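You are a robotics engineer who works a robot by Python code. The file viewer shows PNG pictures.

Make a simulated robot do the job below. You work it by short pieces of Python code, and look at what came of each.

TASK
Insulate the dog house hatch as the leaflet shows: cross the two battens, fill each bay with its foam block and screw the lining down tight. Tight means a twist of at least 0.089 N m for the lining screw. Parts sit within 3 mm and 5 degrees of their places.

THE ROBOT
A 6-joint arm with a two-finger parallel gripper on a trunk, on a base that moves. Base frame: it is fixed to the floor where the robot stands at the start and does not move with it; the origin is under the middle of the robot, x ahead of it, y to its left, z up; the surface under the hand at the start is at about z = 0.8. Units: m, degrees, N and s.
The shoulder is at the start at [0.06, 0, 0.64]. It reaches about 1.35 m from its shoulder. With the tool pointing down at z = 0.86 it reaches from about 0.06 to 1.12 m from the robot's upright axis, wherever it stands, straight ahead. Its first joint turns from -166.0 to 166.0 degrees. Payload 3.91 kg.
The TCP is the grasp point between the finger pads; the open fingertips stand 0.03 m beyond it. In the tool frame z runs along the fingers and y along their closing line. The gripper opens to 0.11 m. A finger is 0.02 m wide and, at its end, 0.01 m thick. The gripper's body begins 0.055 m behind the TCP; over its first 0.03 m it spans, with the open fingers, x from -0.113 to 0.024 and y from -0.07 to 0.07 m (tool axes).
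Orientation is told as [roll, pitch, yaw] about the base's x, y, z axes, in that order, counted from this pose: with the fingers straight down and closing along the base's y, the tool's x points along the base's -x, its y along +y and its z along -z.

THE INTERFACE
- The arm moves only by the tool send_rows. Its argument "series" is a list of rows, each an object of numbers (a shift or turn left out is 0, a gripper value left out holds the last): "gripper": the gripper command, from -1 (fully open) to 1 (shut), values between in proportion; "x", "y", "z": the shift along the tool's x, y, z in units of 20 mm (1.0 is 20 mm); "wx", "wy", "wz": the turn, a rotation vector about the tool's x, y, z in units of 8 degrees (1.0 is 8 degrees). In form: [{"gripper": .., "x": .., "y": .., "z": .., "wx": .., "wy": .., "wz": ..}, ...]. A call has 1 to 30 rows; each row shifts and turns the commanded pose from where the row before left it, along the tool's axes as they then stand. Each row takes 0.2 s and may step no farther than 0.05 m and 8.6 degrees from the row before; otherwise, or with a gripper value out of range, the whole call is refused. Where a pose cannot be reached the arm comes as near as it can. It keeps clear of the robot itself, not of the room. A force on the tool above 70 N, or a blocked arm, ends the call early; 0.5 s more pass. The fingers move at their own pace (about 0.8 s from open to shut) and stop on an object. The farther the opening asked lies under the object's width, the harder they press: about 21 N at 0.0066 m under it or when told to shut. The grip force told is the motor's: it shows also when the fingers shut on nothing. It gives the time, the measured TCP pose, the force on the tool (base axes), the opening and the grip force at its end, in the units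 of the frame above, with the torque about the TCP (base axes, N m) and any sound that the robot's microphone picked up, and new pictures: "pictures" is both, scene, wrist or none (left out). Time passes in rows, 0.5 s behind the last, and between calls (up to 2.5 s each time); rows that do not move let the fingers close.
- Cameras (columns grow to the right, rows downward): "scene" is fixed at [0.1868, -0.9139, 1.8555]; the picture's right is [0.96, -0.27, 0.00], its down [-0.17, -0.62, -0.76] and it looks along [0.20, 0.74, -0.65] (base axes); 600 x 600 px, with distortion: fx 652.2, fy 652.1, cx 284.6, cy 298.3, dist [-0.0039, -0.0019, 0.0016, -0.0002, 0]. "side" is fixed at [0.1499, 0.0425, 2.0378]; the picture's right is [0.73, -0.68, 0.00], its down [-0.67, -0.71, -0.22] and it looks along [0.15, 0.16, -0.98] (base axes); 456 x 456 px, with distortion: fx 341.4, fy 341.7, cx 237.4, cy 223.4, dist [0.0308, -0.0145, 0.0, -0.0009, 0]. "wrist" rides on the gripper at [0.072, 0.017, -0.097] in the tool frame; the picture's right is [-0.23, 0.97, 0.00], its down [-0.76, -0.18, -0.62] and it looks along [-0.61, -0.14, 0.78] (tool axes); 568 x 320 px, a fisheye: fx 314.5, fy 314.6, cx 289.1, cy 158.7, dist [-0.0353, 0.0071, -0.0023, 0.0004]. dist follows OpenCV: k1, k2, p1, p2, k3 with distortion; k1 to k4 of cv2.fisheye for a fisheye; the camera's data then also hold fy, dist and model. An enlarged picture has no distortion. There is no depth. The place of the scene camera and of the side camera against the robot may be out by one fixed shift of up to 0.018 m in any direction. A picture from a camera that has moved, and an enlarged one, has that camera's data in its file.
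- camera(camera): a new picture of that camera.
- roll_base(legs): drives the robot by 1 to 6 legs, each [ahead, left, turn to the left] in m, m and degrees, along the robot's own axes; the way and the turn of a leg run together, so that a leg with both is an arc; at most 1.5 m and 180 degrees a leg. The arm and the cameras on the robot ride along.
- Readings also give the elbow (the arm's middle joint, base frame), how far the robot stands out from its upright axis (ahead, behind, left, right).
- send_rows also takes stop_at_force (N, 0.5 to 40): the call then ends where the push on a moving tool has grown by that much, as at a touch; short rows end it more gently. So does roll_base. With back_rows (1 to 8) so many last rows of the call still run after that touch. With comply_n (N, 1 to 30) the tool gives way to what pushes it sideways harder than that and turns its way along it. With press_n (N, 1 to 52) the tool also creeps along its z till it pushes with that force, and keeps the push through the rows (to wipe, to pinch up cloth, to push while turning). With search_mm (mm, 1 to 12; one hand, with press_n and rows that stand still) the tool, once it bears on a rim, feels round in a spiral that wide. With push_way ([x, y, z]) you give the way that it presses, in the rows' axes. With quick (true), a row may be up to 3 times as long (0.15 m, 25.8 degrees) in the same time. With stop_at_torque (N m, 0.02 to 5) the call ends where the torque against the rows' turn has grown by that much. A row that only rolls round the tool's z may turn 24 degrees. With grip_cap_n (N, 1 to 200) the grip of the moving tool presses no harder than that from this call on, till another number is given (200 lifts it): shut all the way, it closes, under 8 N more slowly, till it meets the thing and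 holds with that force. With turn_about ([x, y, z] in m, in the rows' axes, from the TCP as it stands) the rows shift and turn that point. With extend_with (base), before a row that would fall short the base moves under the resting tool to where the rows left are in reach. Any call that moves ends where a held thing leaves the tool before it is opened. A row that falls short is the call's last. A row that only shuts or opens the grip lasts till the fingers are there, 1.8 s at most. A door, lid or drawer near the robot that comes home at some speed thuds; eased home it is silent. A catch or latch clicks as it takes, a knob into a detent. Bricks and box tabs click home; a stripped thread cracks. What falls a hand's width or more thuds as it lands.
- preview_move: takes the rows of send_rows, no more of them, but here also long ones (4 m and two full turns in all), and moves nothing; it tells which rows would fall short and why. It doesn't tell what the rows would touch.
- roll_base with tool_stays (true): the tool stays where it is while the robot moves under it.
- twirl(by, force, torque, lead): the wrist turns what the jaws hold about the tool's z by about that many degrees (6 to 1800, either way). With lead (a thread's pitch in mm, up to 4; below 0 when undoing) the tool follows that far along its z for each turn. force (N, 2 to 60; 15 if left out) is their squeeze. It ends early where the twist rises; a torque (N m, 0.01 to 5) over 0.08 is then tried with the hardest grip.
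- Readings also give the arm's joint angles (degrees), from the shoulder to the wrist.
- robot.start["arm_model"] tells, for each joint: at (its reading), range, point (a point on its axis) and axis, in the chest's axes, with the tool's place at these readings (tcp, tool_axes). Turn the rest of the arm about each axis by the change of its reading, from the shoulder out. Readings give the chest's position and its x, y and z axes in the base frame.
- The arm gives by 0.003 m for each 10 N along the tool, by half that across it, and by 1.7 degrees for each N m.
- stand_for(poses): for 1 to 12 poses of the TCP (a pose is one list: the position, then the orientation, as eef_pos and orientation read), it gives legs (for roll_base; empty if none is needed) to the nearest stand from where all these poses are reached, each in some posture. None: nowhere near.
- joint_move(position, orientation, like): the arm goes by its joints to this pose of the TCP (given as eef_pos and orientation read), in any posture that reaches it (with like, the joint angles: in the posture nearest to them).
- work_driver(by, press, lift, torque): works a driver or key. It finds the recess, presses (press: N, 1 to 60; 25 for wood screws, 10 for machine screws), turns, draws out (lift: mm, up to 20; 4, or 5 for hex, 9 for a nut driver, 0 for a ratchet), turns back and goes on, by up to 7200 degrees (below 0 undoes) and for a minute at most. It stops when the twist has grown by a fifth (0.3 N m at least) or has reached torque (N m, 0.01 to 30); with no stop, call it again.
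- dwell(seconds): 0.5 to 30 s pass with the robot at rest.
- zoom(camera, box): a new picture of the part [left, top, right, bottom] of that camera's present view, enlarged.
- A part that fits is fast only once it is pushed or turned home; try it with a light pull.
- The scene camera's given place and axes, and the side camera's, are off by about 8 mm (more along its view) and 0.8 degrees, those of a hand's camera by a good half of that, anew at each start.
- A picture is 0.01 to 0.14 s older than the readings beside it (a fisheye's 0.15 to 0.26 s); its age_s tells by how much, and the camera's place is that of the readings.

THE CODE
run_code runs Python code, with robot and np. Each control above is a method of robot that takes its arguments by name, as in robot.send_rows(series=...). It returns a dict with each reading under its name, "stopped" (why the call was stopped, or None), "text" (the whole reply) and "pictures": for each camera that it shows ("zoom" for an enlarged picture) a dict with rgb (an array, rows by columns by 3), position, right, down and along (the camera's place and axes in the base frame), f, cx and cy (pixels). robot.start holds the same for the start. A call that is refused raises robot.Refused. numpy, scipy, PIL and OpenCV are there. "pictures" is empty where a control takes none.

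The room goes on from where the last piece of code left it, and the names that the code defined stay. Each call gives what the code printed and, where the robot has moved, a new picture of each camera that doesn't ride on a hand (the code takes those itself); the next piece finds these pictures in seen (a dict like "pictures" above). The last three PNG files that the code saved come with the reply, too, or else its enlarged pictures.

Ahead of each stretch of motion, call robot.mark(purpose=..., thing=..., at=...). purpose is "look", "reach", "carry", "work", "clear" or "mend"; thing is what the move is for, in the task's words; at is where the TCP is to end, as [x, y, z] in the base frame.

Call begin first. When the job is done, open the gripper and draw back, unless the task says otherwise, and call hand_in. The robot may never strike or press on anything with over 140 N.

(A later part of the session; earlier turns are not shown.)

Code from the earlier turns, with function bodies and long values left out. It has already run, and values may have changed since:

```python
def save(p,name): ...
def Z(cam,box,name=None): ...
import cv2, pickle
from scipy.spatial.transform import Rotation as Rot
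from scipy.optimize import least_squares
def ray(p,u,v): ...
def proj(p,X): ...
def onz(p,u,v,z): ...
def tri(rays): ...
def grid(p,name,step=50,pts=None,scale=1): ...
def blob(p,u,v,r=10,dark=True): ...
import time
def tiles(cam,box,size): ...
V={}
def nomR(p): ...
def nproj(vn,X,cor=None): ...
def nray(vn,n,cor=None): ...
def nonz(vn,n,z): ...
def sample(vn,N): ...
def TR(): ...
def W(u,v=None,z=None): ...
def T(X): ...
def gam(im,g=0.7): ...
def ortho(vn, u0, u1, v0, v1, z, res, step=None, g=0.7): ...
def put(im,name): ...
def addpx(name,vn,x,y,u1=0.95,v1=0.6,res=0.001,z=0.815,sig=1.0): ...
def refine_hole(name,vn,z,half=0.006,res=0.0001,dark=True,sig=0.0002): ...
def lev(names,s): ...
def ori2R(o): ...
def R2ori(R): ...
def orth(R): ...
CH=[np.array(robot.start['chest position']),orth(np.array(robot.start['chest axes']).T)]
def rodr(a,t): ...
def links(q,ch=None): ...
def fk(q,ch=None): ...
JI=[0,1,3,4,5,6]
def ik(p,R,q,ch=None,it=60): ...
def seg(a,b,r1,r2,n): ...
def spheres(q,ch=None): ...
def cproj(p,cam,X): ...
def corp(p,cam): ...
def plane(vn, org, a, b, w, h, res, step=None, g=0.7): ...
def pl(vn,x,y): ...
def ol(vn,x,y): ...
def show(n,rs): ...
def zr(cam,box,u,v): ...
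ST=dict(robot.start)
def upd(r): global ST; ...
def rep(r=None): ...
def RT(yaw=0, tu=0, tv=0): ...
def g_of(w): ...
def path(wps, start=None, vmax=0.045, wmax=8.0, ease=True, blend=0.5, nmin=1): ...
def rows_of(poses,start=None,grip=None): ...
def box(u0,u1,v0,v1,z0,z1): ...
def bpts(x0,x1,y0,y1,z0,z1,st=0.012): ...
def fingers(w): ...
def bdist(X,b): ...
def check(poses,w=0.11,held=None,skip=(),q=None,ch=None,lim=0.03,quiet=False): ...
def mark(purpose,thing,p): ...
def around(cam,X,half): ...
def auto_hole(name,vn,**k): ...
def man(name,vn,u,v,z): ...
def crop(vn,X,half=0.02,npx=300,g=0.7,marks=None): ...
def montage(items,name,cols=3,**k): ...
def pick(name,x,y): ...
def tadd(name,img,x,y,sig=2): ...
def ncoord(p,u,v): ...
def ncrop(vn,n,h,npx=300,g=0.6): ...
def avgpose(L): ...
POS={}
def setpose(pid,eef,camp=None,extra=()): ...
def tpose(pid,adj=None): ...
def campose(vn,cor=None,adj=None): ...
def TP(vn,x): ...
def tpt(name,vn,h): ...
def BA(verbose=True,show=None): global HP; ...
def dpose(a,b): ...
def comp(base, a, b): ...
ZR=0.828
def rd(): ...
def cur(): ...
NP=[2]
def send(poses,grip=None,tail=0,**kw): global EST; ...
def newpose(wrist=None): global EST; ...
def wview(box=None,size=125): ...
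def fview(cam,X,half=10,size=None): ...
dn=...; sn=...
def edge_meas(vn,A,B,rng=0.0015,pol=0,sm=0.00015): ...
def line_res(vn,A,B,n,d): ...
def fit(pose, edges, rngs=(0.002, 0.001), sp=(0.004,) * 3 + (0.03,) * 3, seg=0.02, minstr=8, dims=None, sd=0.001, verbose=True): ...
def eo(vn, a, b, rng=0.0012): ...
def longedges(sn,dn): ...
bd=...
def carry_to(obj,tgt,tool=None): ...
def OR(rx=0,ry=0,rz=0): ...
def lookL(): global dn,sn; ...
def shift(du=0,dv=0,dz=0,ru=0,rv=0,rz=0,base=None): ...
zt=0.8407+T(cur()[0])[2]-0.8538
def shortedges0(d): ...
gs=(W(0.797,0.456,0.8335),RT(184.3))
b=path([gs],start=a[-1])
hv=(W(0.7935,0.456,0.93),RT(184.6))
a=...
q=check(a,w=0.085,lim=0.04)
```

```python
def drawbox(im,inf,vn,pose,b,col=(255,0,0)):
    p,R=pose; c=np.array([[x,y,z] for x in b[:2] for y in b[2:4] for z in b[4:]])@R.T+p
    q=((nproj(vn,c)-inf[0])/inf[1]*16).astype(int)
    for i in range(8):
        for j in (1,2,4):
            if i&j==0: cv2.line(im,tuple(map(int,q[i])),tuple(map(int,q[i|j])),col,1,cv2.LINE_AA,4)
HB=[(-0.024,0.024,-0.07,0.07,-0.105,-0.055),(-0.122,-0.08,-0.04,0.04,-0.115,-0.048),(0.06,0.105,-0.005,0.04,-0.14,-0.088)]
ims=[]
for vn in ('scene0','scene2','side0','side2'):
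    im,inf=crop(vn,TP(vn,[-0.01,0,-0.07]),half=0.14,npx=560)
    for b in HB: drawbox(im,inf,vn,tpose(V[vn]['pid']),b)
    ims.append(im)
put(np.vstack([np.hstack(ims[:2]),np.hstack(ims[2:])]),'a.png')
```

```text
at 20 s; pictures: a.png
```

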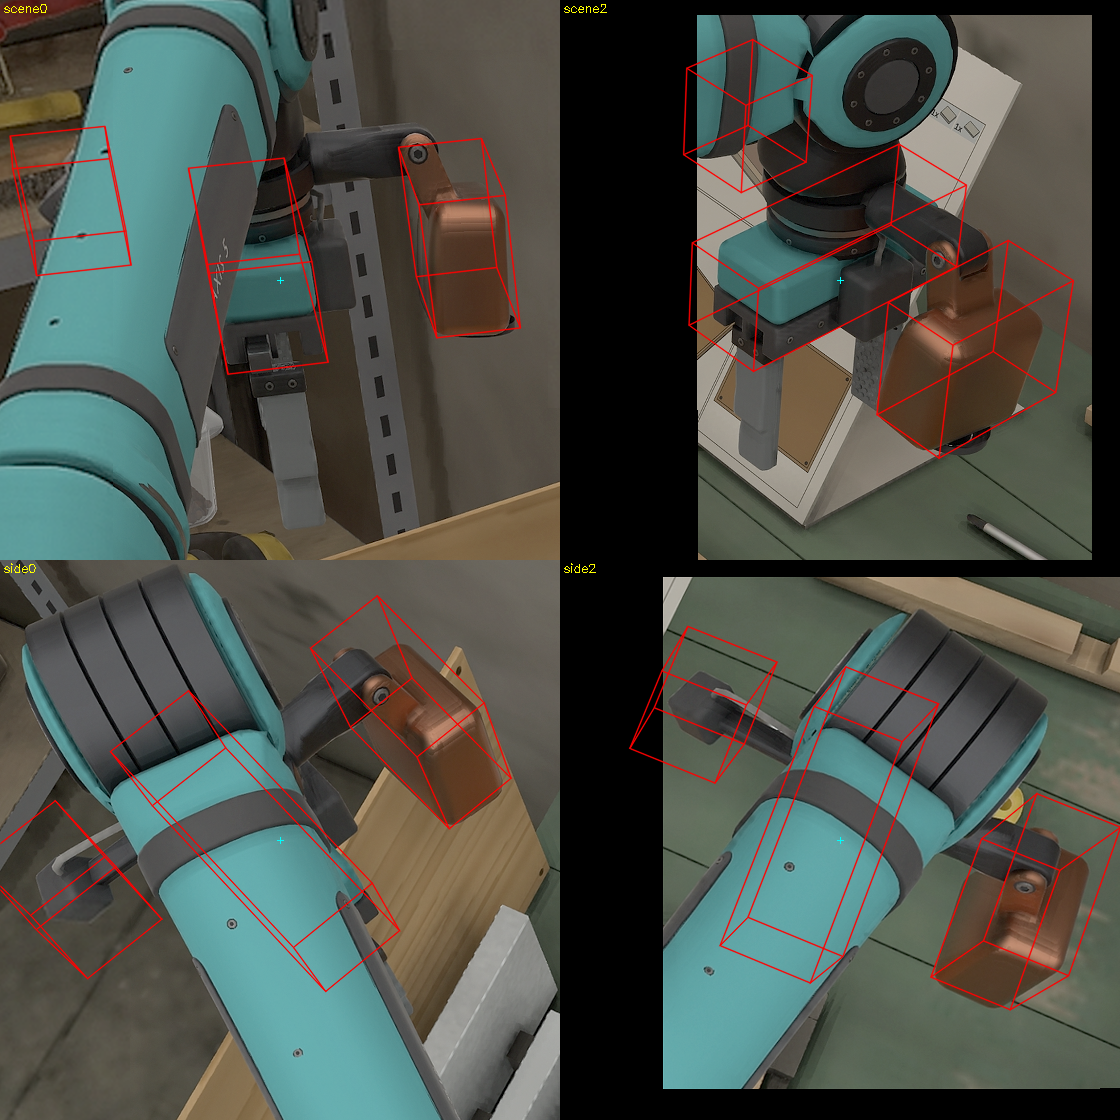

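```python
def toolray(vn,n):
    o,d=nray(vn,n); p,R=tpose(V[vn]['pid']); return R.T@(o-p),R.T@d
pw=V['w4']['tiles'][-1]
for u,v in [(213,452),(175,550),(962,336),(1020,440),(1010,465),(185,562)]:
    o,d=toolray('w4',ncoord(pw,u/2-0.25,v/2-0.25)); print((o+d*(0.0225-o[0])/d[0])*1e3)
pw=V['w1']['tiles'][-1]
for u,v in [(402,232),(367,245),(355,282),(328,307),(270,435),(300,435),(245,440),(757,160),(790,156),(820,203),(850,208),(915,335)]:
    o,d=toolray('w1',ncoord(pw,u/2-0.25,v/2-0.25)); print('finger',(o+d*(0.0096-o[0])/d[0])*1e3)
HAND={'body':np.r_[bpts(-0.024,0.024,-0.064,0.064,-0.10,-0.055),bpts(-0.048,0,-0.025,0.025,-0.105,-0.058)],'orange':np.r_[bpts(-0.116,-0.08,-0.037,0.037,-0.108,-0.033),bpts(-0.1,0,-0.015,0.015,-0.14,-0.115)],'cam':bpts(0.062,0.102,0.0,0.036,-0.135,-0.092)}
a=path([shift(dz=0.06),(W(0.56,0.19,1.04),RT(130)),(W(0.735,0.37,1.11),RT(175)),(W(0.785,0.457,1.10),RT(184.6)),(W(0.7935,0.457,1.03),RT(184.6)),hv],blend=[0.6,0.5,0.5,0.5,0.5],vmax=0.04); q=check(a,w=0.085,lim=0.04)
```

```text
[ 22.5    -54.3339 -53.7007]
[ 22.5    -53.3657 -72.4814]
[ 22.5     54.4839 -54.2198]
[ 22.5     54.0692 -71.9434]
[ 22.5     51.2886 -74.6717]
[ 22.5    -50.1699 -74.3911]
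finger [  9.6    -45.4447  29.6533]
finger [  9.6    -55.1506  27.2265]
finger [  9.6    -52.9658   9.701 ]
finger [  9.6    -57.6436   1.327 ]
finger [  9.6    -57.3835 -38.0184]
finger [  9.6    -49.7645 -38.9272]
finger [  9.6    -63.6396 -38.6056]
finger [ 9.6    45.4094 29.5887]
finger [ 9.6    53.7123 28.9643]
finger [ 9.6    53.251   4.7464]
finger [ 9.6    58.7406  0.8784]
finger [  9.6     55.643  -39.1752]
23 rows; q end [ -55.   29.    0.   65.   -0.   85. -152.] min [ -55.  -17.    0.   45.   -0.   69. -152.] max [-23.  32.   0. 128.  -0. 103. -89.] maxstep 7.0
  near: {'fing-table': (31, 0), 'fing-frame': (-6, 0), 'fing-jig': (18, 0), 'L1-table': (26, 17), 'orange-lining': (20, 18), 'fing-leaflet': (21, 21), 'body-leaflet': (17, 22)}
at 20 s; pictures: none, as the robot has not moved
```

```python
HAND['body']=np.r_[bpts(-0.024,0.024,-0.055,0.055,-0.10,-0.054),bpts(-0.048,0,-0.025,0.025,-0.105,-0.058)]
def fingers(w):
    f=np.r_[bpts(-.01,.01,w/2,w/2+.009,0.005,0.03,0.005),bpts(-.01,.01,w/2,w/2+.014,-0.04,0.004),bpts(-.012,.012,w/2,w/2+.017,-0.07,-0.04)]
    return np.r_[f,f*[1,-1,1]]
mark('clear','long batten',shift(dz=0.05)[0])
r=upd(robot.send_rows(series=[{'gripper':g_of(0.045)}])); EST=rd()
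hv=(W(0.7935,0.449,0.93),RT(184.6))
a=path([shift(dz=0.06),(W(0.56,0.19,1.04),RT(130)),(W(0.735,0.37,1.11),RT(175)),(W(0.785,0.455,1.10),RT(184.6)),(W(0.7935,0.453,1.03),RT(184.6)),hv],blend=[0.6,0.5,0.5,0.5,0.5],vmax=0.04); q=check(a,w=0.075,lim=0.04)
mark('reach','short batten',W(0.7935,0.448,0.8335))
r=send(a,grip=[None]*4+[g_of(0.075)]*(len(a)-4))
vn=wview([120,0,450,220],125); grid(V[vn]['tiles'][-1],'a.png',scale=2)
put(ortho(vn,0.64,0.88,0.36,0.52,0.8215,0.0003,0.02),'b.png')
Z('side',[170,60,250,140],'c.png')
```

```text
23 rows; q end [ -54.   29.    0.   66.   -0.   85. -152.] min [ -55.  -17.    0.   46.   -0.   69. -152.] max [-23.  31.   0. 128.  -0. 103. -88.] maxstep 7.0
  near: {'fing-table': (29, 0), 'fing-frame': (-8, 0), 'fing-jig': (16, 0), 'L1-table': (27, 17), 'orange-lining': (21, 18), 'fing-leaflet': (20, 22), 'body-leaflet': (19, 22), 'L5-leaflet': (35, 22)}
t 26.3 stop None | uvz [791.5 450.2 933.6] ori(tab) [  -0.2     0.3  -175.19] F(tab) [-0.7 -0.8 -0.1] Tq [-0.01 -0.01 -0.01] w 0.0753 gf 0.0 q [-54.3, 27.9, 0.0, 66.9, 0.1, 84.6, -152.0]
   extra {"joints allow a turn about the tool's z of": [320.0, -20.0]}
at 26 s; pictures: scene, side, a.png, b.png, c.png
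```

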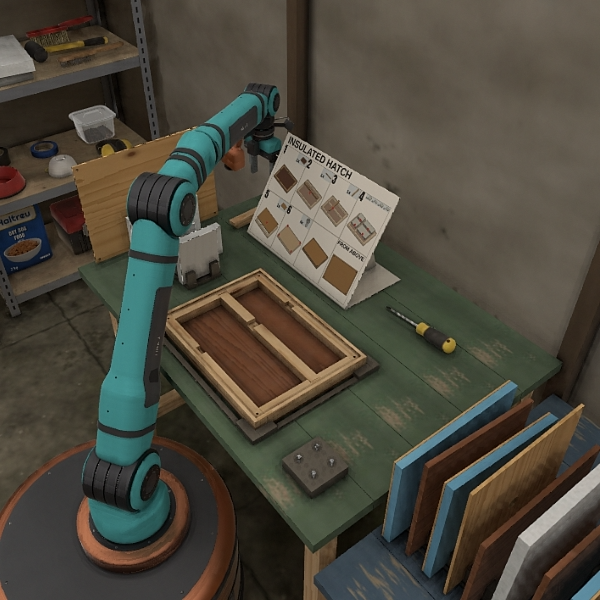

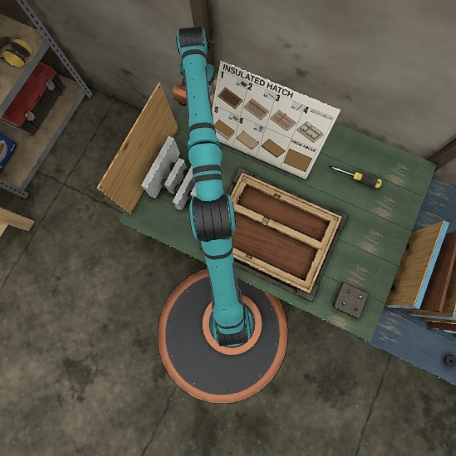

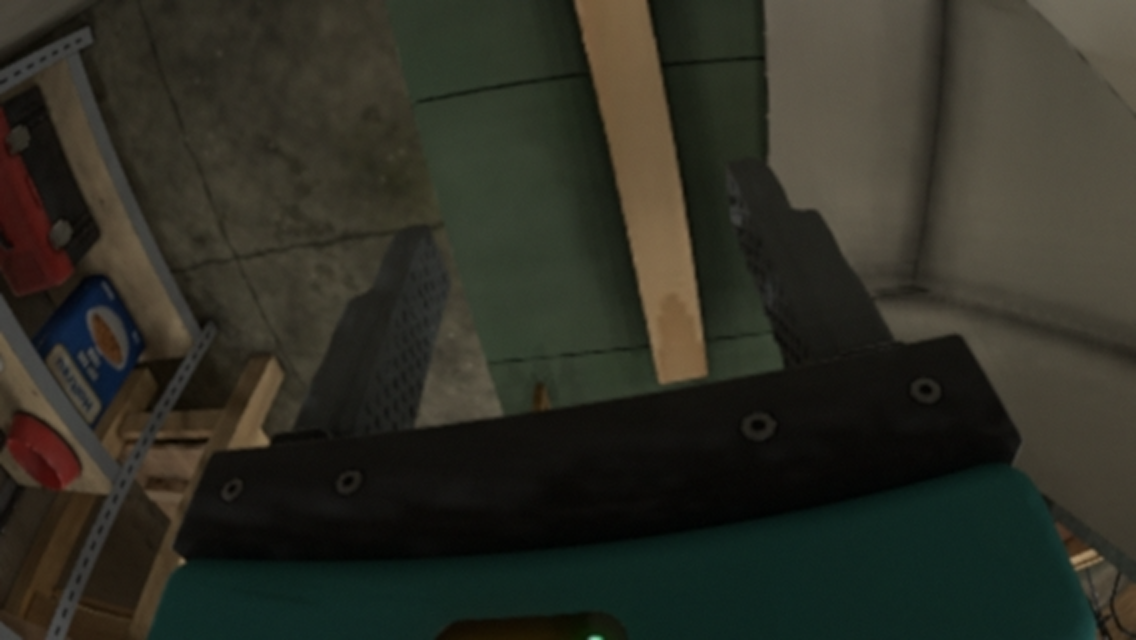

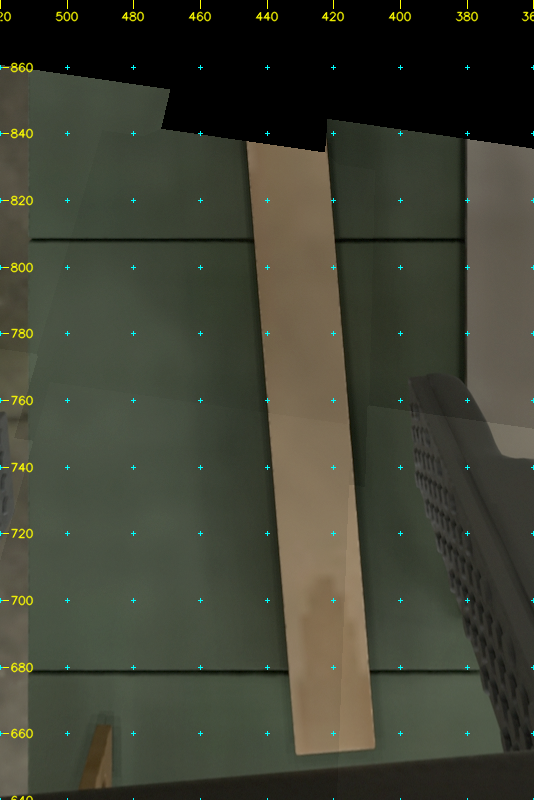

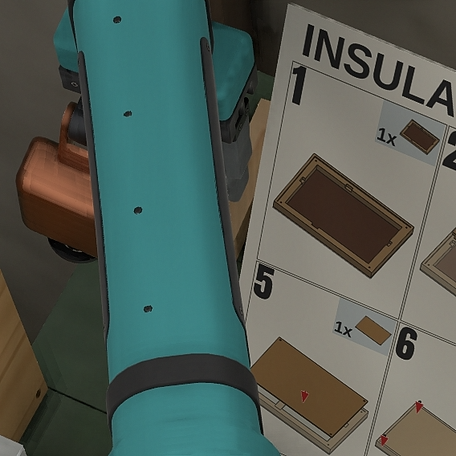

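```python
g=(W(0.7945,0.4445,0.833),RT(184.6))
a=path([g],vmax=0.03); check(a,w=0.07)
r=send(a,grip=g_of(0.066))
r=upd(robot.send_rows(series=[{'gripper':g_of(0.045)},{'gripper':g_of(0.03)},{'gripper':1.0}])); rep(r)
vn=wview([150,0,420,220],110); grid(V[vn]['tiles'][-1],'a.png',scale=2)
sn=fview('scene',W(0.67,0.435,0.82)); dn=fview('side',W(0.70,0.435,0.82))
put(np.hstack([ortho(k,0.63,0.86,0.39,0.49,0.8215,0.0003,0.02) for k in (vn,sn,dn)]),'b.png')
print(T(cur()[0])*1e3)
```

```text
5 rows; q end [ -54.   29.    0.   75.   -0.   75. -152.] min [ -54.   28.    0.   68.   -0.   75. -152.] max [ -54.   29.    0.   75.    0.   83. -152.] maxstep 3.0
  near: {'body-leaflet': (15, 2), 'orange-lining': (24, 0), 'fing-leaflet': (22, 0), 'L5-leaflet': (22, 4), 'orange-leaflet': (26, 4), 'fing-table': (5, 4), 'fing-leafbase': (26, 4), 'L1-table': (29, 4), 'L3-leaflet': (25, 4)}
t 27.8 stop None | uvz [795.1 446.3 831. ] ori(tab) [   0.4     0.   -175.69] F(tab) [-0.2 -0.3 -0.2] Tq [ 0.01 -0.02  0.02] w 0.0664 gf 0.0 q [-54.1, 29.1, 0.0, 75.6, -0.5, 75.1, -151.7]
   extra {"joints allow a turn about the tool's z of": [320.0, -20.0]}
t 29.2 stop None | uvz [795.1 446.2 831.4] ori(tab) [   0.1     0.   -175.59] F(tab) [-0.5  1.2 -0.6] Tq [0.02 0.07 0.01] w 0.0234 gf 20.9 q [-54.1, 29.0, 0.0, 75.7, -0.2, 74.9, -151.8]
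   extra {'mean force': [0.06, -0.06, -0.17], "joints allow a turn about the tool's z of": [320.0, -20.0]}
[794.1261 445.8709 831.0425]
at 29 s; pictures: scene, side, a.png, b.png
```

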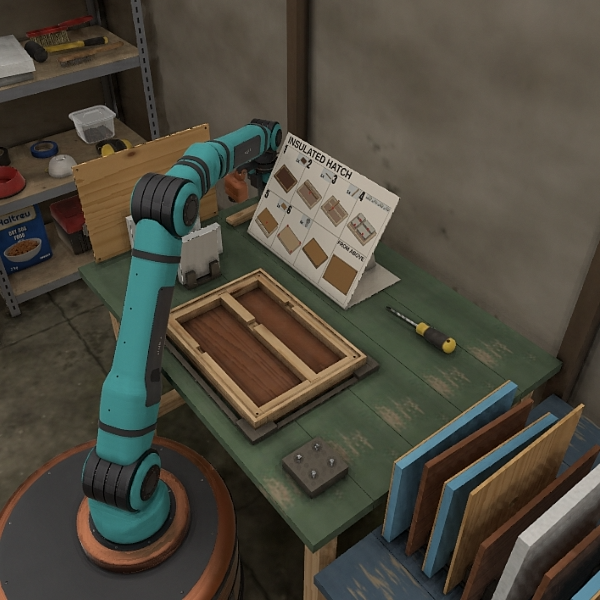

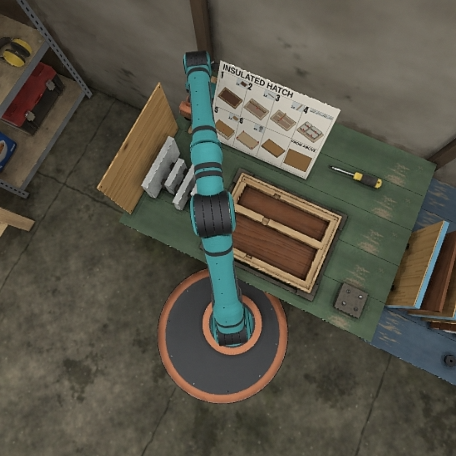

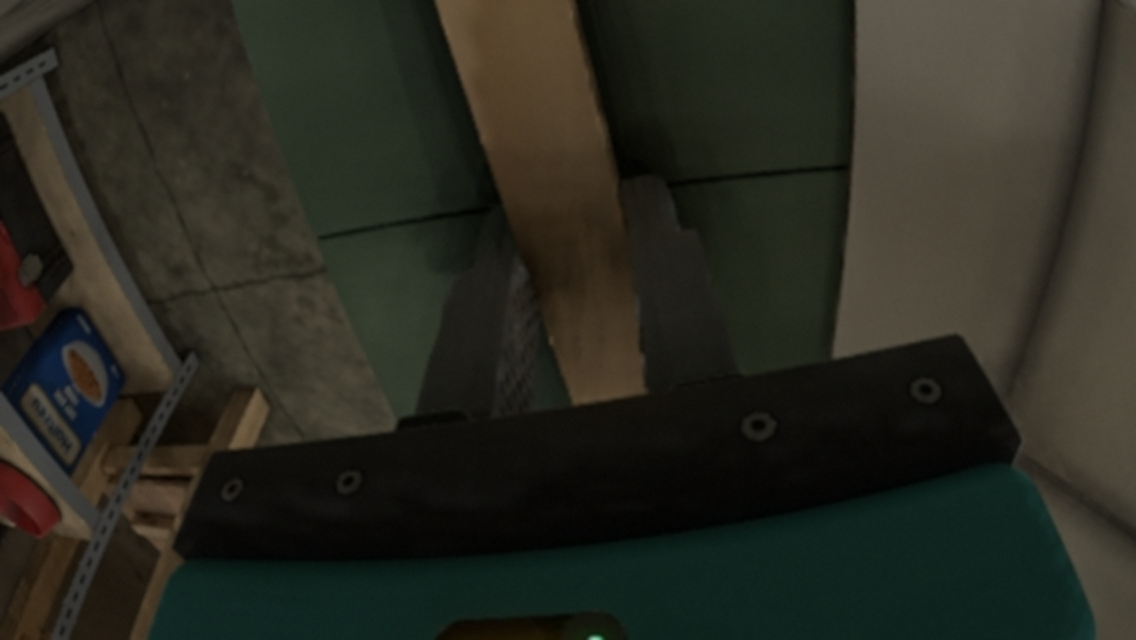

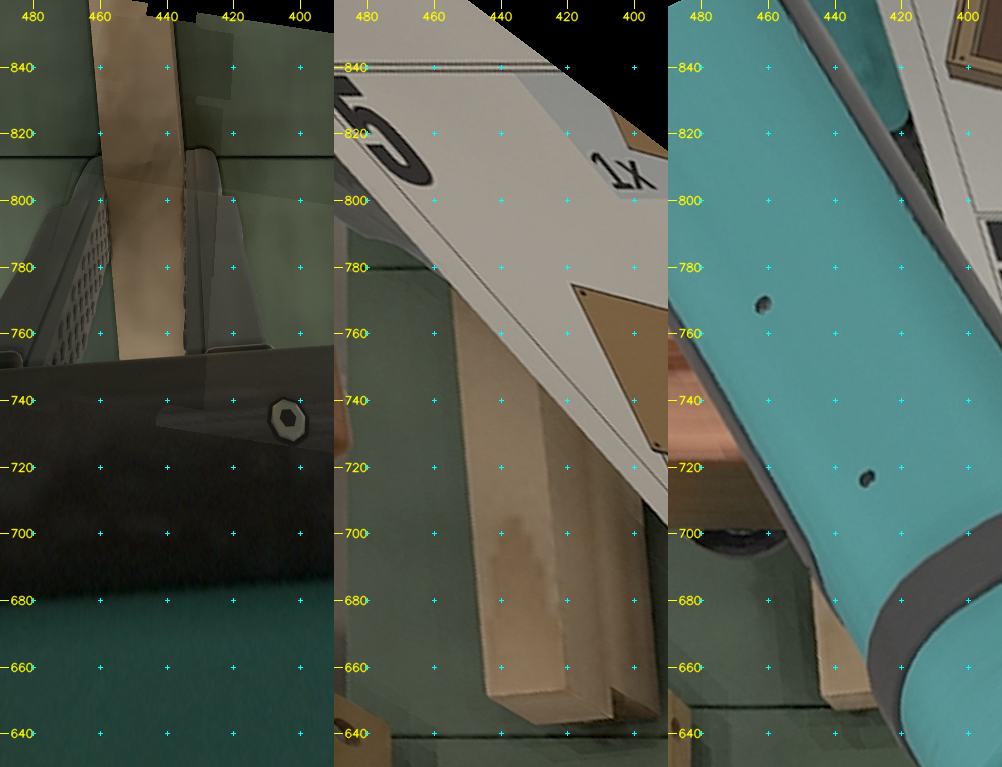

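```python
heldS=bpts(-0.1424,0.117,-0.012,0.012,0.0095,0.0335)
hov=(W(0.423,0.0261,0.8665),RT(0))
a=path([(W(0.79,0.447,0.98),RT(184.3)),(W(0.735,0.425,1.04),RT(182)),(W(0.62,0.395,1.04),RT(175)),(W(0.51,0.22,1.02),RT(120)),(W(0.435,0.06,0.96),RT(30)),(W(0.423,0.0261,0.91),RT(0)),hov],vmax=0.04); check(a,w=0.024,held=heldS,lim=0.035)
```

```text
33 rows; q end [-29. -20.   0. 130.   0.  70.   7.] min [ -57.  -21.    0.   63.   -0.   70. -152.] max [-29.  29.   0. 130.   0.  92.   7.] maxstep 7.0
  near: {'body-leaflet': (16, 1), 'orange-lining': (18, 4), 'orange-leaflet': (29, 0), 'fing-table': (23, 0), 'held-table': (19, 0), 'L1-table': (30, 0), 'L3-leaflet': (32, 0), 'L5-leaflet': (26, 0), 'body-lining': (24, 7), 'held-leaflet': (18, 7), 'held-A': (20, 22), 'fing-frame': (2, 32), 'held-frame': (-2, 32), 'fing-jig': (26, 32), 'held-jig': (22, 32)}
at 29 s; pictures: none, as the robot has not moved
```

```python
a=path([(W(0.79,0.447,0.98),RT(184.3)),(W(0.735,0.425,1.04),RT(180)),(W(0.62,0.392,1.04),RT(170)),(W(0.51,0.22,1.025),RT(112)),(W(0.435,0.06,0.96),RT(28)),(W(0.423,0.0261,0.91),RT(0)),hov],vmax=0.044,wmax=8.3); check(a,w=0.024,held=heldS,lim=0.03)
mark('carry','short batten',W(0.423,0.0261,0.8375))
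r=send(a)
def lookS():
    global sn,dn,vn
    vn=wview([100,0,480,220],125)
    for u in (0.32,0.55,0.44):
        sn=fview('scene',W(u,0.026,0.84)); dn=fview('side',W(u,0.026,0.84))
lookS(); grid(V[vn]['tiles'][-1],'a.png',scale=2)
put(np.hstack([ortho(k,0.29,0.59,-0.02,0.07,0.857,0.0003,0.02) for k in (vn,sn,dn)]),'b.png')
```

```text
31 rows; q end [-29. -20.   0. 130.   0.  70.   7.] min [ -57.  -21.    0.   63.   -0.   70. -152.] max [-29.  29.   0. 130.   0.  92.   7.] maxstep 8.0
  near: {'body-leaflet': (16, 1), 'orange-lining': (18, 3), 'orange-leaflet': (29, 0), 'fing-table': (24, 0), 'held-table': (21, 0), 'L5-leaflet': (26, 0), 'body-lining': (23, 6), 'held-leaflet': (15, 6), 'held-A': (22, 20), 'fing-frame': (2, 30), 'held-frame': (-2, 30), 'fing-jig': (26, 30), 'held-jig': (22, 30)}
t 36.5 stop None | uvz [424.8  22.3 868.3] ori(tab) [-0.2  -0.2   0.01] F(tab) [-0.9 -0.4 -0.8] Tq [0.03 0.01 0.  ] w 0.0233 gf 21.2 q [-28.6, -20.2, 0.0, 129.6, -0.3, 70.3, 7.2]
   extra {"joints allow a turn about the tool's z of": [160.0, -180.0]}
at 36 s; pictures: scene, side, a.png, b.png
```

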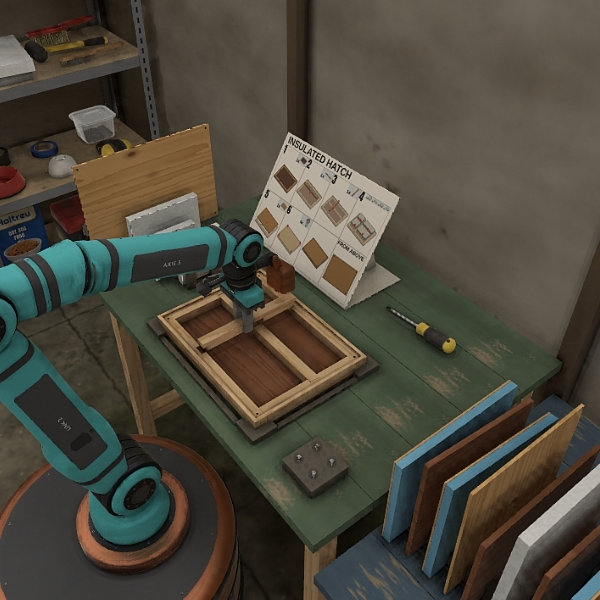

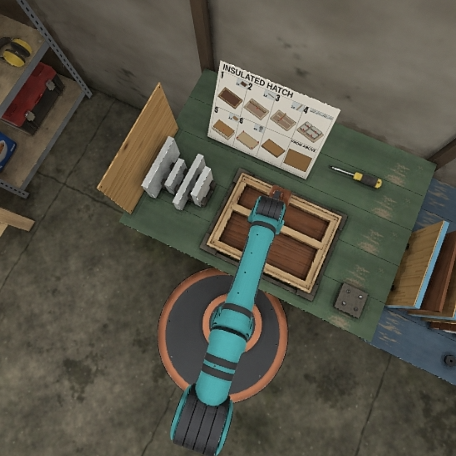

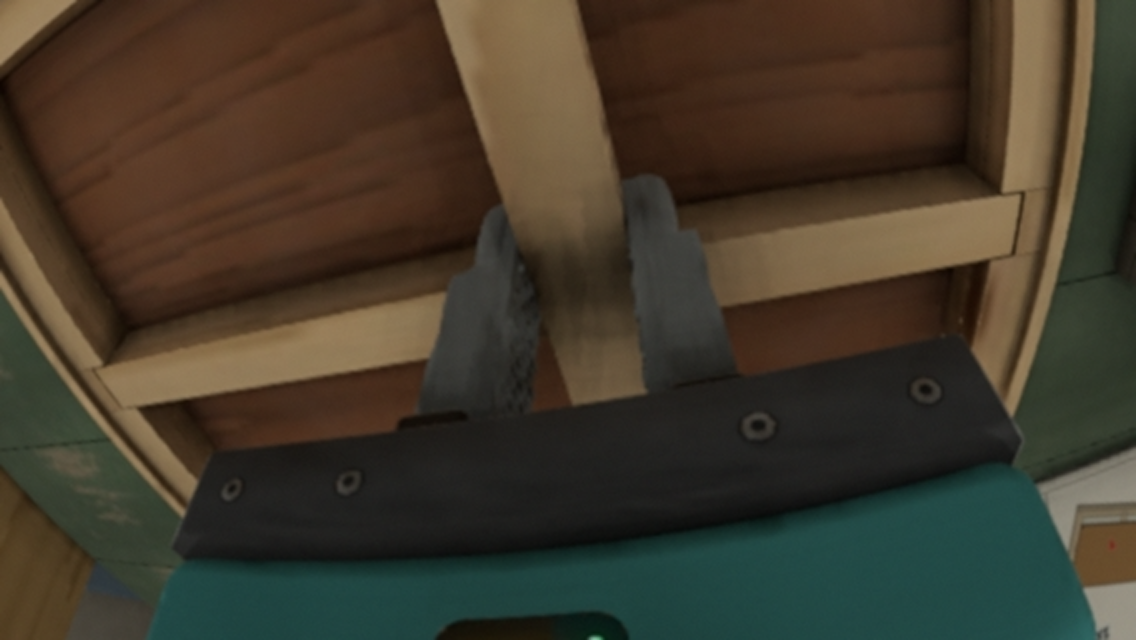

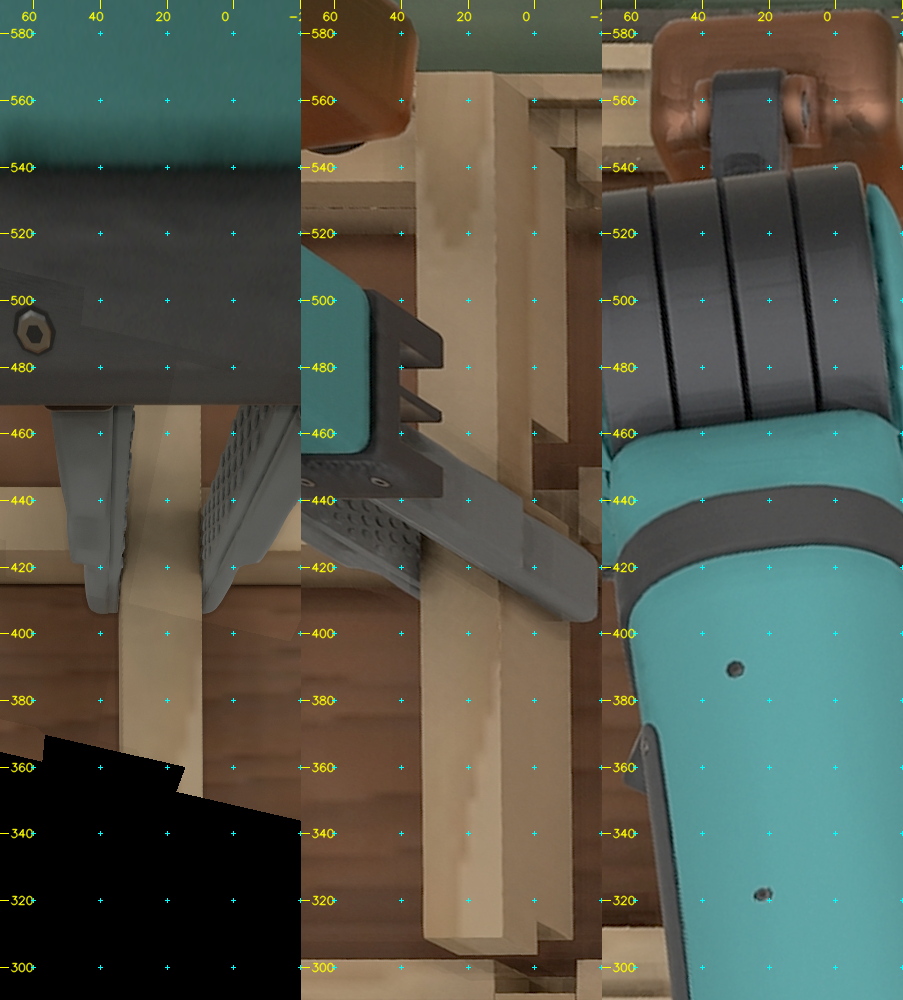

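```python
def obox(pose,b):
    b=np.array(b,float).reshape(3,2); return (pose[0]+pose[1]@b.mean(1),pose[1],(b[:,1]-b[:,0])/2)
def handboxes(pid,w,m=0.002):
    tp=tpose(pid); L=[(-0.024,0.024,-0.056,0.056,-0.16,-0.053),(-0.118,-0.08,-0.038,0.038,-0.14,-0.033),(-0.1,0,-0.015,0.015,-0.14,-0.115)]
    for s in (1,-1):
        y=sorted([s*(w/2-m*0.5),s*(w/2+0.009+m)]); L.append((-0.01-m,0.01+m,y[0],y[1],-0.06,0.03+m))
        y=sorted([s*(w/2-m*0.5),s*(w/2+0.016+m)]); L.append((-0.01-m,0.01+m,y[0],y[1],-0.06,0.005+m))
    return [obox(tp,b) for b in L]
def blocked(C,X,boxes):
    for c,R,h in boxes:
        o=(C-c)@R; d=(X-C)@R; d=np.where(np.abs(d)<1e-12,1e-12,d)
        t1=(-h-o)/d; t2=(h-o)/d; tn=np.minimum(t1,t2).max(); tf=np.maximum(t1,t2).min()
        if tn<tf and tf>0 and tn<0.995: return True
    return False
def occ(vn,extra=()):
    v=V[vn]; B=handboxes(v['pid'],v['w'])+list(extra)
    if v['cam']!='wrist':
        B.append(obox(tpose(v['pid']),(0.0,0.102,-0.005,0.036,-0.135,-0.09)))
    return B
def armblock(vn,X):
    if V[vn]['cam']=='wrist' or 'sph' not in POS[V[vn]['pid']]: return False
    C,_=campose(vn); S=POS[V[vn]['pid']]['sph']; d=(X-C)/np.linalg.norm(X-C); t=(S[:,:3]-C)@d
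    return bool(((np.linalg.norm(S[:,:3]-C-t[:,None]*d,axis=1)<S[:,3]+0.004)&(t<np.linalg.norm(X-C))).any())
def vis(vn,a,b,boxes,seg=0.02):
    C,R=campose(vn); k=max(1,int(round(np.linalg.norm(b-a)/seg))); out=[]
    for i in range(k):
        s=[a+(b-a)*t/k for t in (i,i+0.5,i+1)]
        if all(((x-C)@R)[2]>0.02 and not blocked(C,x,boxes) and not armblock(vn,x) for x in s): out.append((i/k,(i+1)/k))
    return out
_np=newpose
def newpose(wrist=None):
    pid=_np(wrist); POS[pid]['sph']=np.vstack(list(spheres(np.array(ST['joint angles'])).values())); return pid
POS[str(NP[0])]['sph']=np.vstack(list(spheres(np.array(ST['joint angles'])).values()))
def frame_edges(d):
    # d: inner half u, inner half v, lip inner half u, v, lip outer half u, v, lip height
    iu,iv,lu,lv,ou,ov,h=d; E=[]
    for s in (1,-1):
        E+=[([s*iu,-iv+.004,0],[s*iu,0.028,0]),([s*iu,0.062,0],[s*iu,iv-.004,0]),([-iu+.004,s*iv,0],[0.003,s*iv,0]),([0.037,s*iv,0],[iu-.004,s*iv,0]),
            ([s*lu,-lv+.003,h],[s*lu,lv-.003,h]),([-lu+.003,s*lv,h],[lu-.003,s*lv,h]),([s*ou,-ov+.003,h],[s*ou,ov-.003,h]),([-ou+.003,s*ov,h],[ou-.003,s*ov,h])]
    return E
FP=(W(0.4357,-0.0188,ZR),OR()); FD=np.array([0.12,0.17,0.142,0.192,0.15,0.2,0.006])
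SEG=[]
for vn_ in ('side0','scene0','w1','w2'):
    B=occ(vn_) if vn_[0]=='w' else []
    for j,(a,b) in enumerate(frame_edges(FD)):
        if vn_=='scene0' and j in (8,9,10,11): pass
        for t0,t1 in vis(vn_,FP[0]+FP[1]@a,FP[0]+FP[1]@b,B,0.04): SEG.append((vn_,j,t0,t1))
def fe(d):
    E=frame_edges(d); return [(v,np.array(E[j][0])+(np.array(E[j][1])-E[j][0])*t0,np.array(E[j][0])+(np.array(E[j][1])-E[j][0])*t1) for v,j,t0,t1 in SEG]
t=time.time(); FP2,FD2=fit(FP,fe,rngs=(0.0012,0.0007),dims=FD,seg=0.05,verbose=False); print(time.time()-t,len(SEG),T(FP2[0])*1e3,Rot.from_matrix(TR().T@FP2[1]).as_euler('xyz',degrees=True),FD2*1e3)
```

```text
6.675355672836304 318 [435.7442 -18.7321 827.8848] [-0.025  -0.075   0.0119] [119.9824 170.0529 142.0511 192.0631 149.7934 199.822    4.839 ]
at 36 s; pictures: none, as the robot has not moved
```

```python
FP=FP2; FD=np.array([0.12,0.17,0.142,0.192,0.15,0.2,0.005])
WE=[(FP[0]+FP[1]@a,FP[0]+FP[1]@b) for a,b in frame_edges(FD)]
def locate(vn,extra=(),more=(),rngs=(0.002,0.0008),verbose=True,minstr=6):
    global EST
    pid=V[vn]['pid']; segs=[]
    for a,b in WE+list(more):
        segs+=[(a+(b-a)*t0,a+(b-a)*t1) for t0,t1 in vis(vn,a,b,occ(vn,extra),0.02)]
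    sp=np.r_[[0.0009]*3,[0.002]*3]/np.sqrt(POS[pid]['n'])
    for rng in rngs:
        ob=[]
        for a,b in segs:
            m=edge_meas(vn,a,b,rng)
            if m is not None and m[1]>minstr: ob.append((a,b,m[0],m[3]))
        def f(x):
            POS[pid]['adj']=x
            return np.r_[[line_res(vn,a,b,n,d)/0.0002 for a,b,n,d in ob],x/sp]
        s=least_squares(f,POS[pid]['adj'].copy(),loss='cauchy',x_scale=0.001); r=f(s.x)[:len(ob)]*0.2
    sd=np.sqrt(np.diag(np.linalg.inv(s.jac.T@s.jac)))
    if pid==str(NP[0]): EST=tpose(pid)
    p,R=tpose(pid)
    if verbose: print('locate',len(ob),'med',np.round(np.median(np.abs(r)),2) if len(ob) else None,'adj',np.round(T(s.x[:3])*1e3,2),np.round(np.degrees(T(s.x[3:])),2),'sd',np.round(sd[:3]*1e3,2),'-> tcp',np.round(T(p)*1e3,2),np.round(R2ori(TR().T@R),2))
    return ob,r
LB=[(W(0.4557+s*0.0119+0.0002,v0,ZR),W(0.4557+s*0.0119+0.0002,v1,ZR)) for s in (1,-1) for v0,v1 in ((-0.185,0.01),(0.042,0.148))]
hb=obox(tpose(V[vn]['pid']),(-0.1424,0.117,-0.014,0.014,0.008,0.035))
ob,r=locate(vn,[hb],LB)
def shortedges(sn,vn):
    def E(d):
        w,l=d[0]/2,d[1]/2
        return [(sn,[-l+.003,w,0],[-0.035,w,0]),(sn,[-l+.003,-w,0],[-0.035,-w,0]),(sn,[0.07,w,0],[0.10,w,0]),(sn,[0.03,-w,0],[l-.003,-w,0]),(sn,[-l,-w+.002,0],[-l,w-.002,0]),(sn,[l,-w+.002,0],[l,w-.002,0]),
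                (sn,[-l+.013,-w,-0.024],[-0.04,-w,-0.024]),(sn,[0.04,-w,-0.024],[l-.013,-w,-0.024]),
                (vn,[-0.07,-w,0],[-0.035,-w,0]),(vn,[-0.07,w,0],[-0.035,w,0]),(vn,[0.01,-w,0],[0.028,-w,0])]
    return E
sp_,sd_=fit((W(0.4385,0.0223,0.8575),OR(0,0,0.4)),shortedges(sn,vn),rngs=(0.002,0.0007),dims=[0.0238,0.2592],sd=0.0002,sp=(0.004,)*3+(0.003,0.02,0.02),minstr=4)
```

```text
locate 55 med 0.05 adj [-1.09  0.    1.95] [0.07 0.06 0.25] sd [0.09 0.28 0.1 ] -> tcp [424.42  22.06 869.98] [-0.05 -0.17  0.2 ]
fit pos [437.84  21.54 858.45] rot [ 0.48 -0.1   0.53] dims [ 23.52 259.16] sd [0.15 0.11 0.12] [0.3  0.09 0.09]
  res [(0, 0.07), (1, 0.07), (2, 0.11), (3, 0.04), (4, 0.02), (5, -0.03), (6, -0.17), (7, -0.14), (8, 0.14), (9, -0.33), (10, 0.06)]
at 36 s; pictures: none, as the robot has not moved
```

```python
sp_=(sp_[0],OR(0,-0.1,0.5))
t1=carry_to(sp_,(W(0.4357,0.0258,0.854),OR(0,0,0.05))); t2=carry_to(sp_,(W(0.4357,0.0258,0.8425),OR(0,0,0.05)))
r=send([t1]+path([t2],start=t1,vmax=0.005,ease=False),stop_at_force=4)
def measS(z):
    global sp_
    lookS(); hb=obox(tpose(V[vn]['pid']),(-0.1424,0.117,-0.014,0.014,0.008,0.035)); locate(vn,[hb],LB)
    sp_,_=fit((W(0.4357,0.026,z),OR()),shortedges(sn,vn),rngs=(0.0018,0.0007),dims=[0.0237,0.2592],sd=0.0001,sp=(0.004,)*3+(0.003,0.01,0.02),minstr=4)
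    put(np.hstack([ortho(k,0.29,0.59,-0.02,0.07,z,0.0003,0.02) for k in (vn,sn)]),'b.png')
measS(0.8425)
```

```text
t 37.9 stop None | uvz [423.1  26.9 852.7] ori(tab) [-0.1  -0.2  -0.39] F(tab) [ 0.4  1.2 -0.9] Tq [-0.   -0.01  0.04] w 0.0233 gf 21.2 q [-29.3, -19.9, 0.0, 131.2, -0.2, 68.5, 8.3]
   extra {"joints allow a turn about the tool's z of": [160.0, -180.0]}
locate 56 med 0.07 adj [-2.01 -1.72  0.46] [ 0.07 -0.01  0.02] sd [0.08 0.27 0.1 ] -> tcp [421.44  25.73 852.99] [-0.03 -0.28 -0.43]
fit pos [435.2   25.39 842.24] rot [ 0.49 -0.03 -0.09] dims [ 23.58 259.17] sd [0.17 0.13 0.14] [0.32 0.1  0.1 ]
  res [(0, 0.1), (1, 0.03), (2, 0.11), (3, 0.06), (4, 0.07), (5, -0.08), (6, -0.19), (7, -0.2), (8, 0.08), (9, -0.27), (10, 0.25)]
at 38 s; pictures: scene, side, b.png
```

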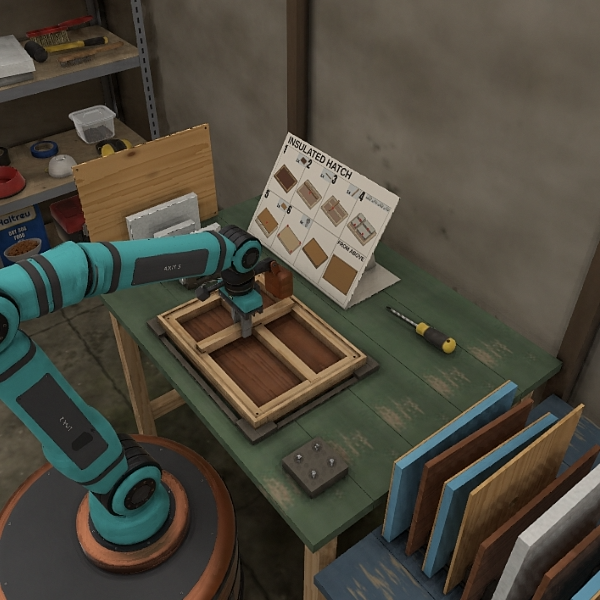

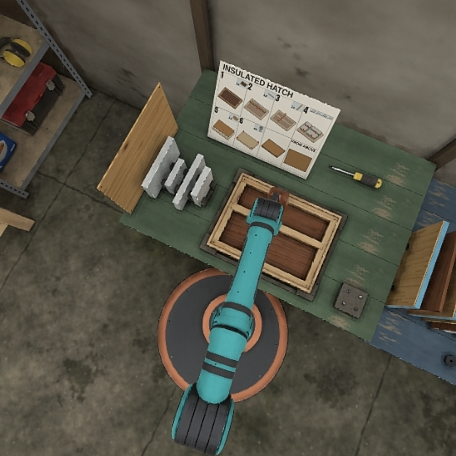

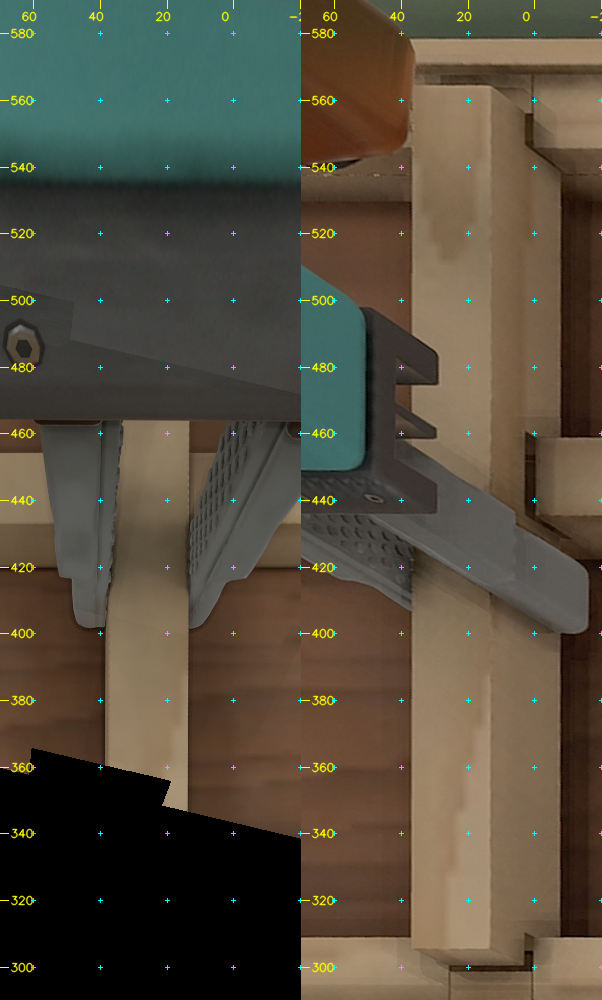

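```python
a=[shift(0.0004,0.0005,-z) for z in (0.0015,0.0035,0.006,0.009,0.012,0.014,0.0155)]
r=send(a,stop_at_force=5)
measS(0.8422+T(cur()[0])[2]-0.853)
```

```text
t 39.6 stop None | uvz [422.5  27.4 837.4] ori(tab) [-0.3   0.1  -0.29] F(tab) [1.7 0.1 2.6] Tq [-0.    0.13 -0.01] w 0.0233 gf 20.8 q [-29.5, -19.3, 0.0, 132.4, -0.2, 66.9, 8.4]
   extra {"joints allow a turn about the tool's z of": [160.0, -180.0]}
locate 22 med 0.04 adj [ 0.46  1.8  -0.02] [ 0.14 -0.06 -0.02] sd [0.14 0.49 0.27] -> tcp [424.26  28.77 837.02] [-0.11 -0.06 -0.44]
fit pos [435.18  27.15 827.11] rot [ 0.75 -0.05 -0.12] dims [ 23.4  259.22] sd [0.16 0.12 0.12] [0.26 0.09 0.08]
  res [(0, 0.04), (1, 0.02), (2, 0.05), (3, 0.06), (4, -0.06), (5, 0.07), (6, -0.11), (7, -0.08), (8, 0.07), (9, None), (10, -0.14)]
at 40 s; pictures: scene, side, b.png
```

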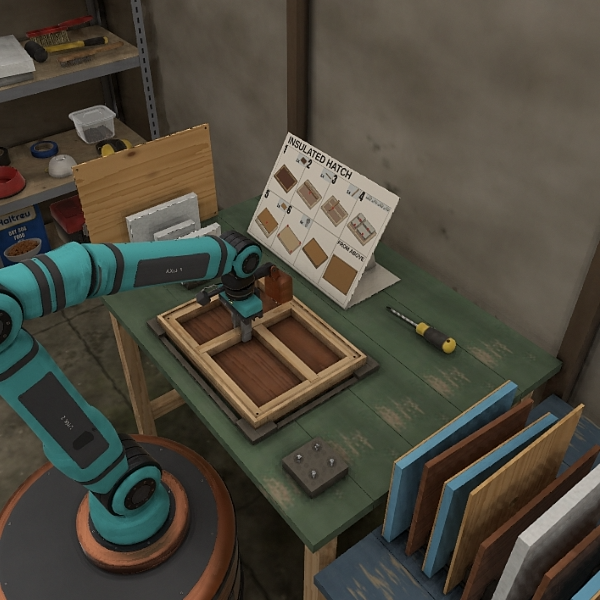

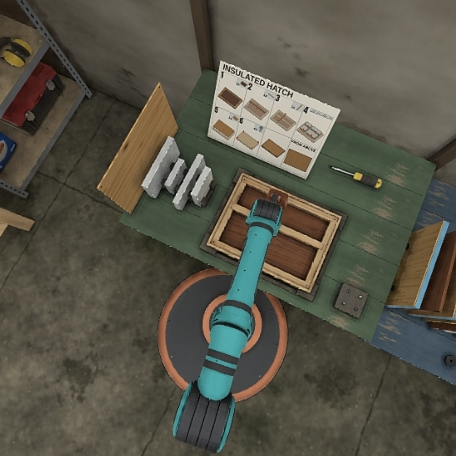

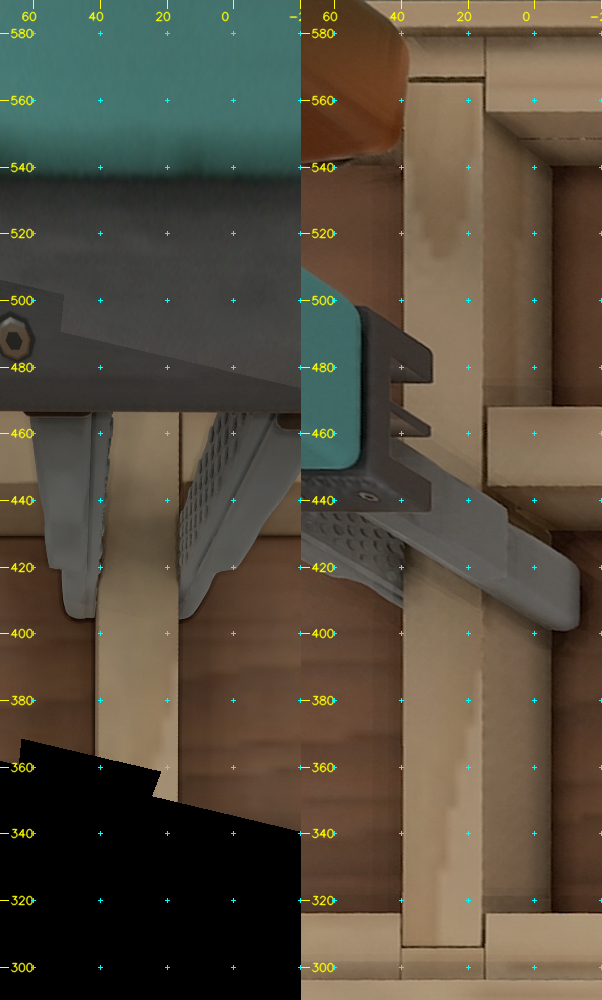

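```python
def RP(th,s=1,yaw=0):
    # hand pointing away (+u), th below level; s=+1: tool +y up (camera left), s=-1: camera right
    t=np.radians(th); z=np.array([np.cos(t),0,-np.sin(t)]); y=s*np.array([np.sin(t),0,np.cos(t)])
    return TR()@Rot.from_euler('z',yaw,degrees=True).as_matrix()@np.stack([np.cross(y,z),y,z],1)
def place(uw,v,L,th,s,d=0.018,t=0.022,zf=0.8045,gap=0.0005):
    a=np.radians(th); u0=uw-t*np.sin(a)-gap; k=L+0.03-d
    return W(u0-k*np.cos(a)+t/2*np.sin(a),v,zf+k*np.sin(a)+t/2*np.cos(a)),RP(th,s)
def chest(du,dv): return [CH[0]+TR()@np.array([du,dv,0]),CH[1]]
def follow(A,B,q,ch,n=14):
    qs=[]
    for t in np.linspace(0,1,n+1)[1:]:
        p=A[0]+(B[0]-A[0])*t; R=A[1]@Rot.from_rotvec(Rot.from_matrix(A[1].T@B[1]).as_rotvec()*t).as_matrix()
        q,e=ik(p,R,q,ch); qs.append(q)
    return np.array(qs)
for du,dv in ((0,0),(-0.3,0),(-0.2,0.25),(-0.3,0.3),(-0.2,0.35),(-0.25,-0.25)):
    ch=chest(du,dv); print('base',du,dv)
    for s in (1,-1):
        out=[]
        for nm,pk,pl_ in (('A',(0.46,0.28,1.0),place(0.444,0.0947,0.126,38,s)),('B',(0.46,0.335,0.97),place(0.5557,-0.0873,0.086,38,s)),('C',(0.46,0.39,0.97),place(0.5557,0.0947,0.086,38,s)),('D',(0.46,0.44,1.0),place(0.444,-0.0873,0.126,38,s)),('L',(0.46,0.49,1.13),place(0.5777,-0.0187,0.282,10,s,d=0.045,t=0.005,zf=0.828))):
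            q=follow((cur()[0]+TR()@np.array([du,dv,0.1]),cur()[1]),(W(pk),RT(0)),ST['joint angles'],ch,5)[-1]
            qs=follow((W(pk),RT(0)),pl_,q,ch); out.append('%s %s st%d'%(nm,np.round(qs[-1][JI]).astype(int),np.abs(np.diff(qs,axis=0)).max()))
        print('  ',s,' | '.join(out))
```

```text
base 0 0
   1 A [-68 -45 147 -50  49 161] st13 | B [ -7 -30 144  37  19  46] st9 | C [-46 -28 143 -52  25 155] st14 | D [  9 -49 148  38  40  39] st14 | L [ -26  -60  162 -115    4  206] st42
   -1 A [-68 -44 147 -50  49 -19] st6 | B [  -7  -30  144   37   19 -134] st43 | C [-46 -28 143 -52  25 -25] st7 | D [   9  -49  148   38   40 -141] st47 | L [ -26  -60  162 -115    4   25] st36
base -0.3 0
   1 A [-38 -12 129 -46  17 145] st22 | B [-15   1 119  32  10  54] st6 | C [-34   2 118 -48  13 144] st24 | D [-13 -14 130  31  14  54] st9 | L [-22 -13 143 181  30 -91] st128
   -1 A [-38 -12 129 -46  17 -35] st6 | B [ -15    1  119   32   10 -126] st44 | C [-34   2 118 -48  13 -36] st7 | D [ -13  -14  130   31   14 -126] st44 | L [ -22  -13  143 -179   30   89] st33
base -0.2 0.25
   1 A [  1 -22 136  50  24  28] st6 | B [ 13   1 119  65  30   5] st7 | C [ -5  -7 127  55  15  25] st10 | D [ 24 -11 128  62  39   2] st6 | L [ 22 -14 143 115  49 -45] st13
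   -1 A [   1  -22  136   50   24 -152] st26 | B [  13    1  119   65   30 -175] st25 | C [  -5   -7  127   55   15 -155] st35 | D [  24  -11  128   62   39 -177] st26 | L [  22  -14  143  115   49 -225] st132
base -0.3 0.3
   1 A [  2 -10 127  55  23  21] st7 | B [ 12  11 107  61  30  10] st7 | C [ -3   4 116  56  17  24] st9 | D [ 20   0 118  62  36   5] st6 | L [ 18  -3 133 120  47 -48] st14
   -1 A [   2  -10  127   55   23 -159] st25 | B [  12   11  107   61   30 -170] st22 | C [  -3    4  116   56   17 -156] st30 | D [  20    0  118   62   36 -175] st24 | L [  18   -3  133  120   47 -228] st142
base -0.2 0.35
   1 A [ 15 -16 132  59  33  10] st6 | B [ 21   7 112  64  36   2] st6 | C [  6  -3 123  63  24  11] st8 | D [ 32  -3 121  62  45  -3] st5 | L [ 32  -6 137 108  56 -43] st10
   -1 A [  15  -16  132   59   33 -170] st21 | B [  21    7  112   64   36 -178] st20 | C [   6   -3  123   63   24 -169] st27 | D [  32   -3  121   62   45 -183] st22 | L [  32   -6  137  108   56 -223] st57
base -0.25 -0.25
   1 A [-67  -4 121 -63  39 178] st14 | B [-42   0 121 -59  18 161] st18 | C [-58   7 111 -63  31 174] st14 | D [-49 -15 131 -56  26 161] st13 | L [ -61   -9  140 -120   47  228] st26
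   -1 A [-67  -4 121 -63  39  -2] st6 | B [-42   0 121 -59  18 -19] st7 | C [-58   7 111 -63  31  -6] st6 | D [-49 -15 131 -56  26 -19] st9 | L [ -61   -9  140 -120   47   48] st24
at 40 s; pictures: none, as the robot has not moved
```

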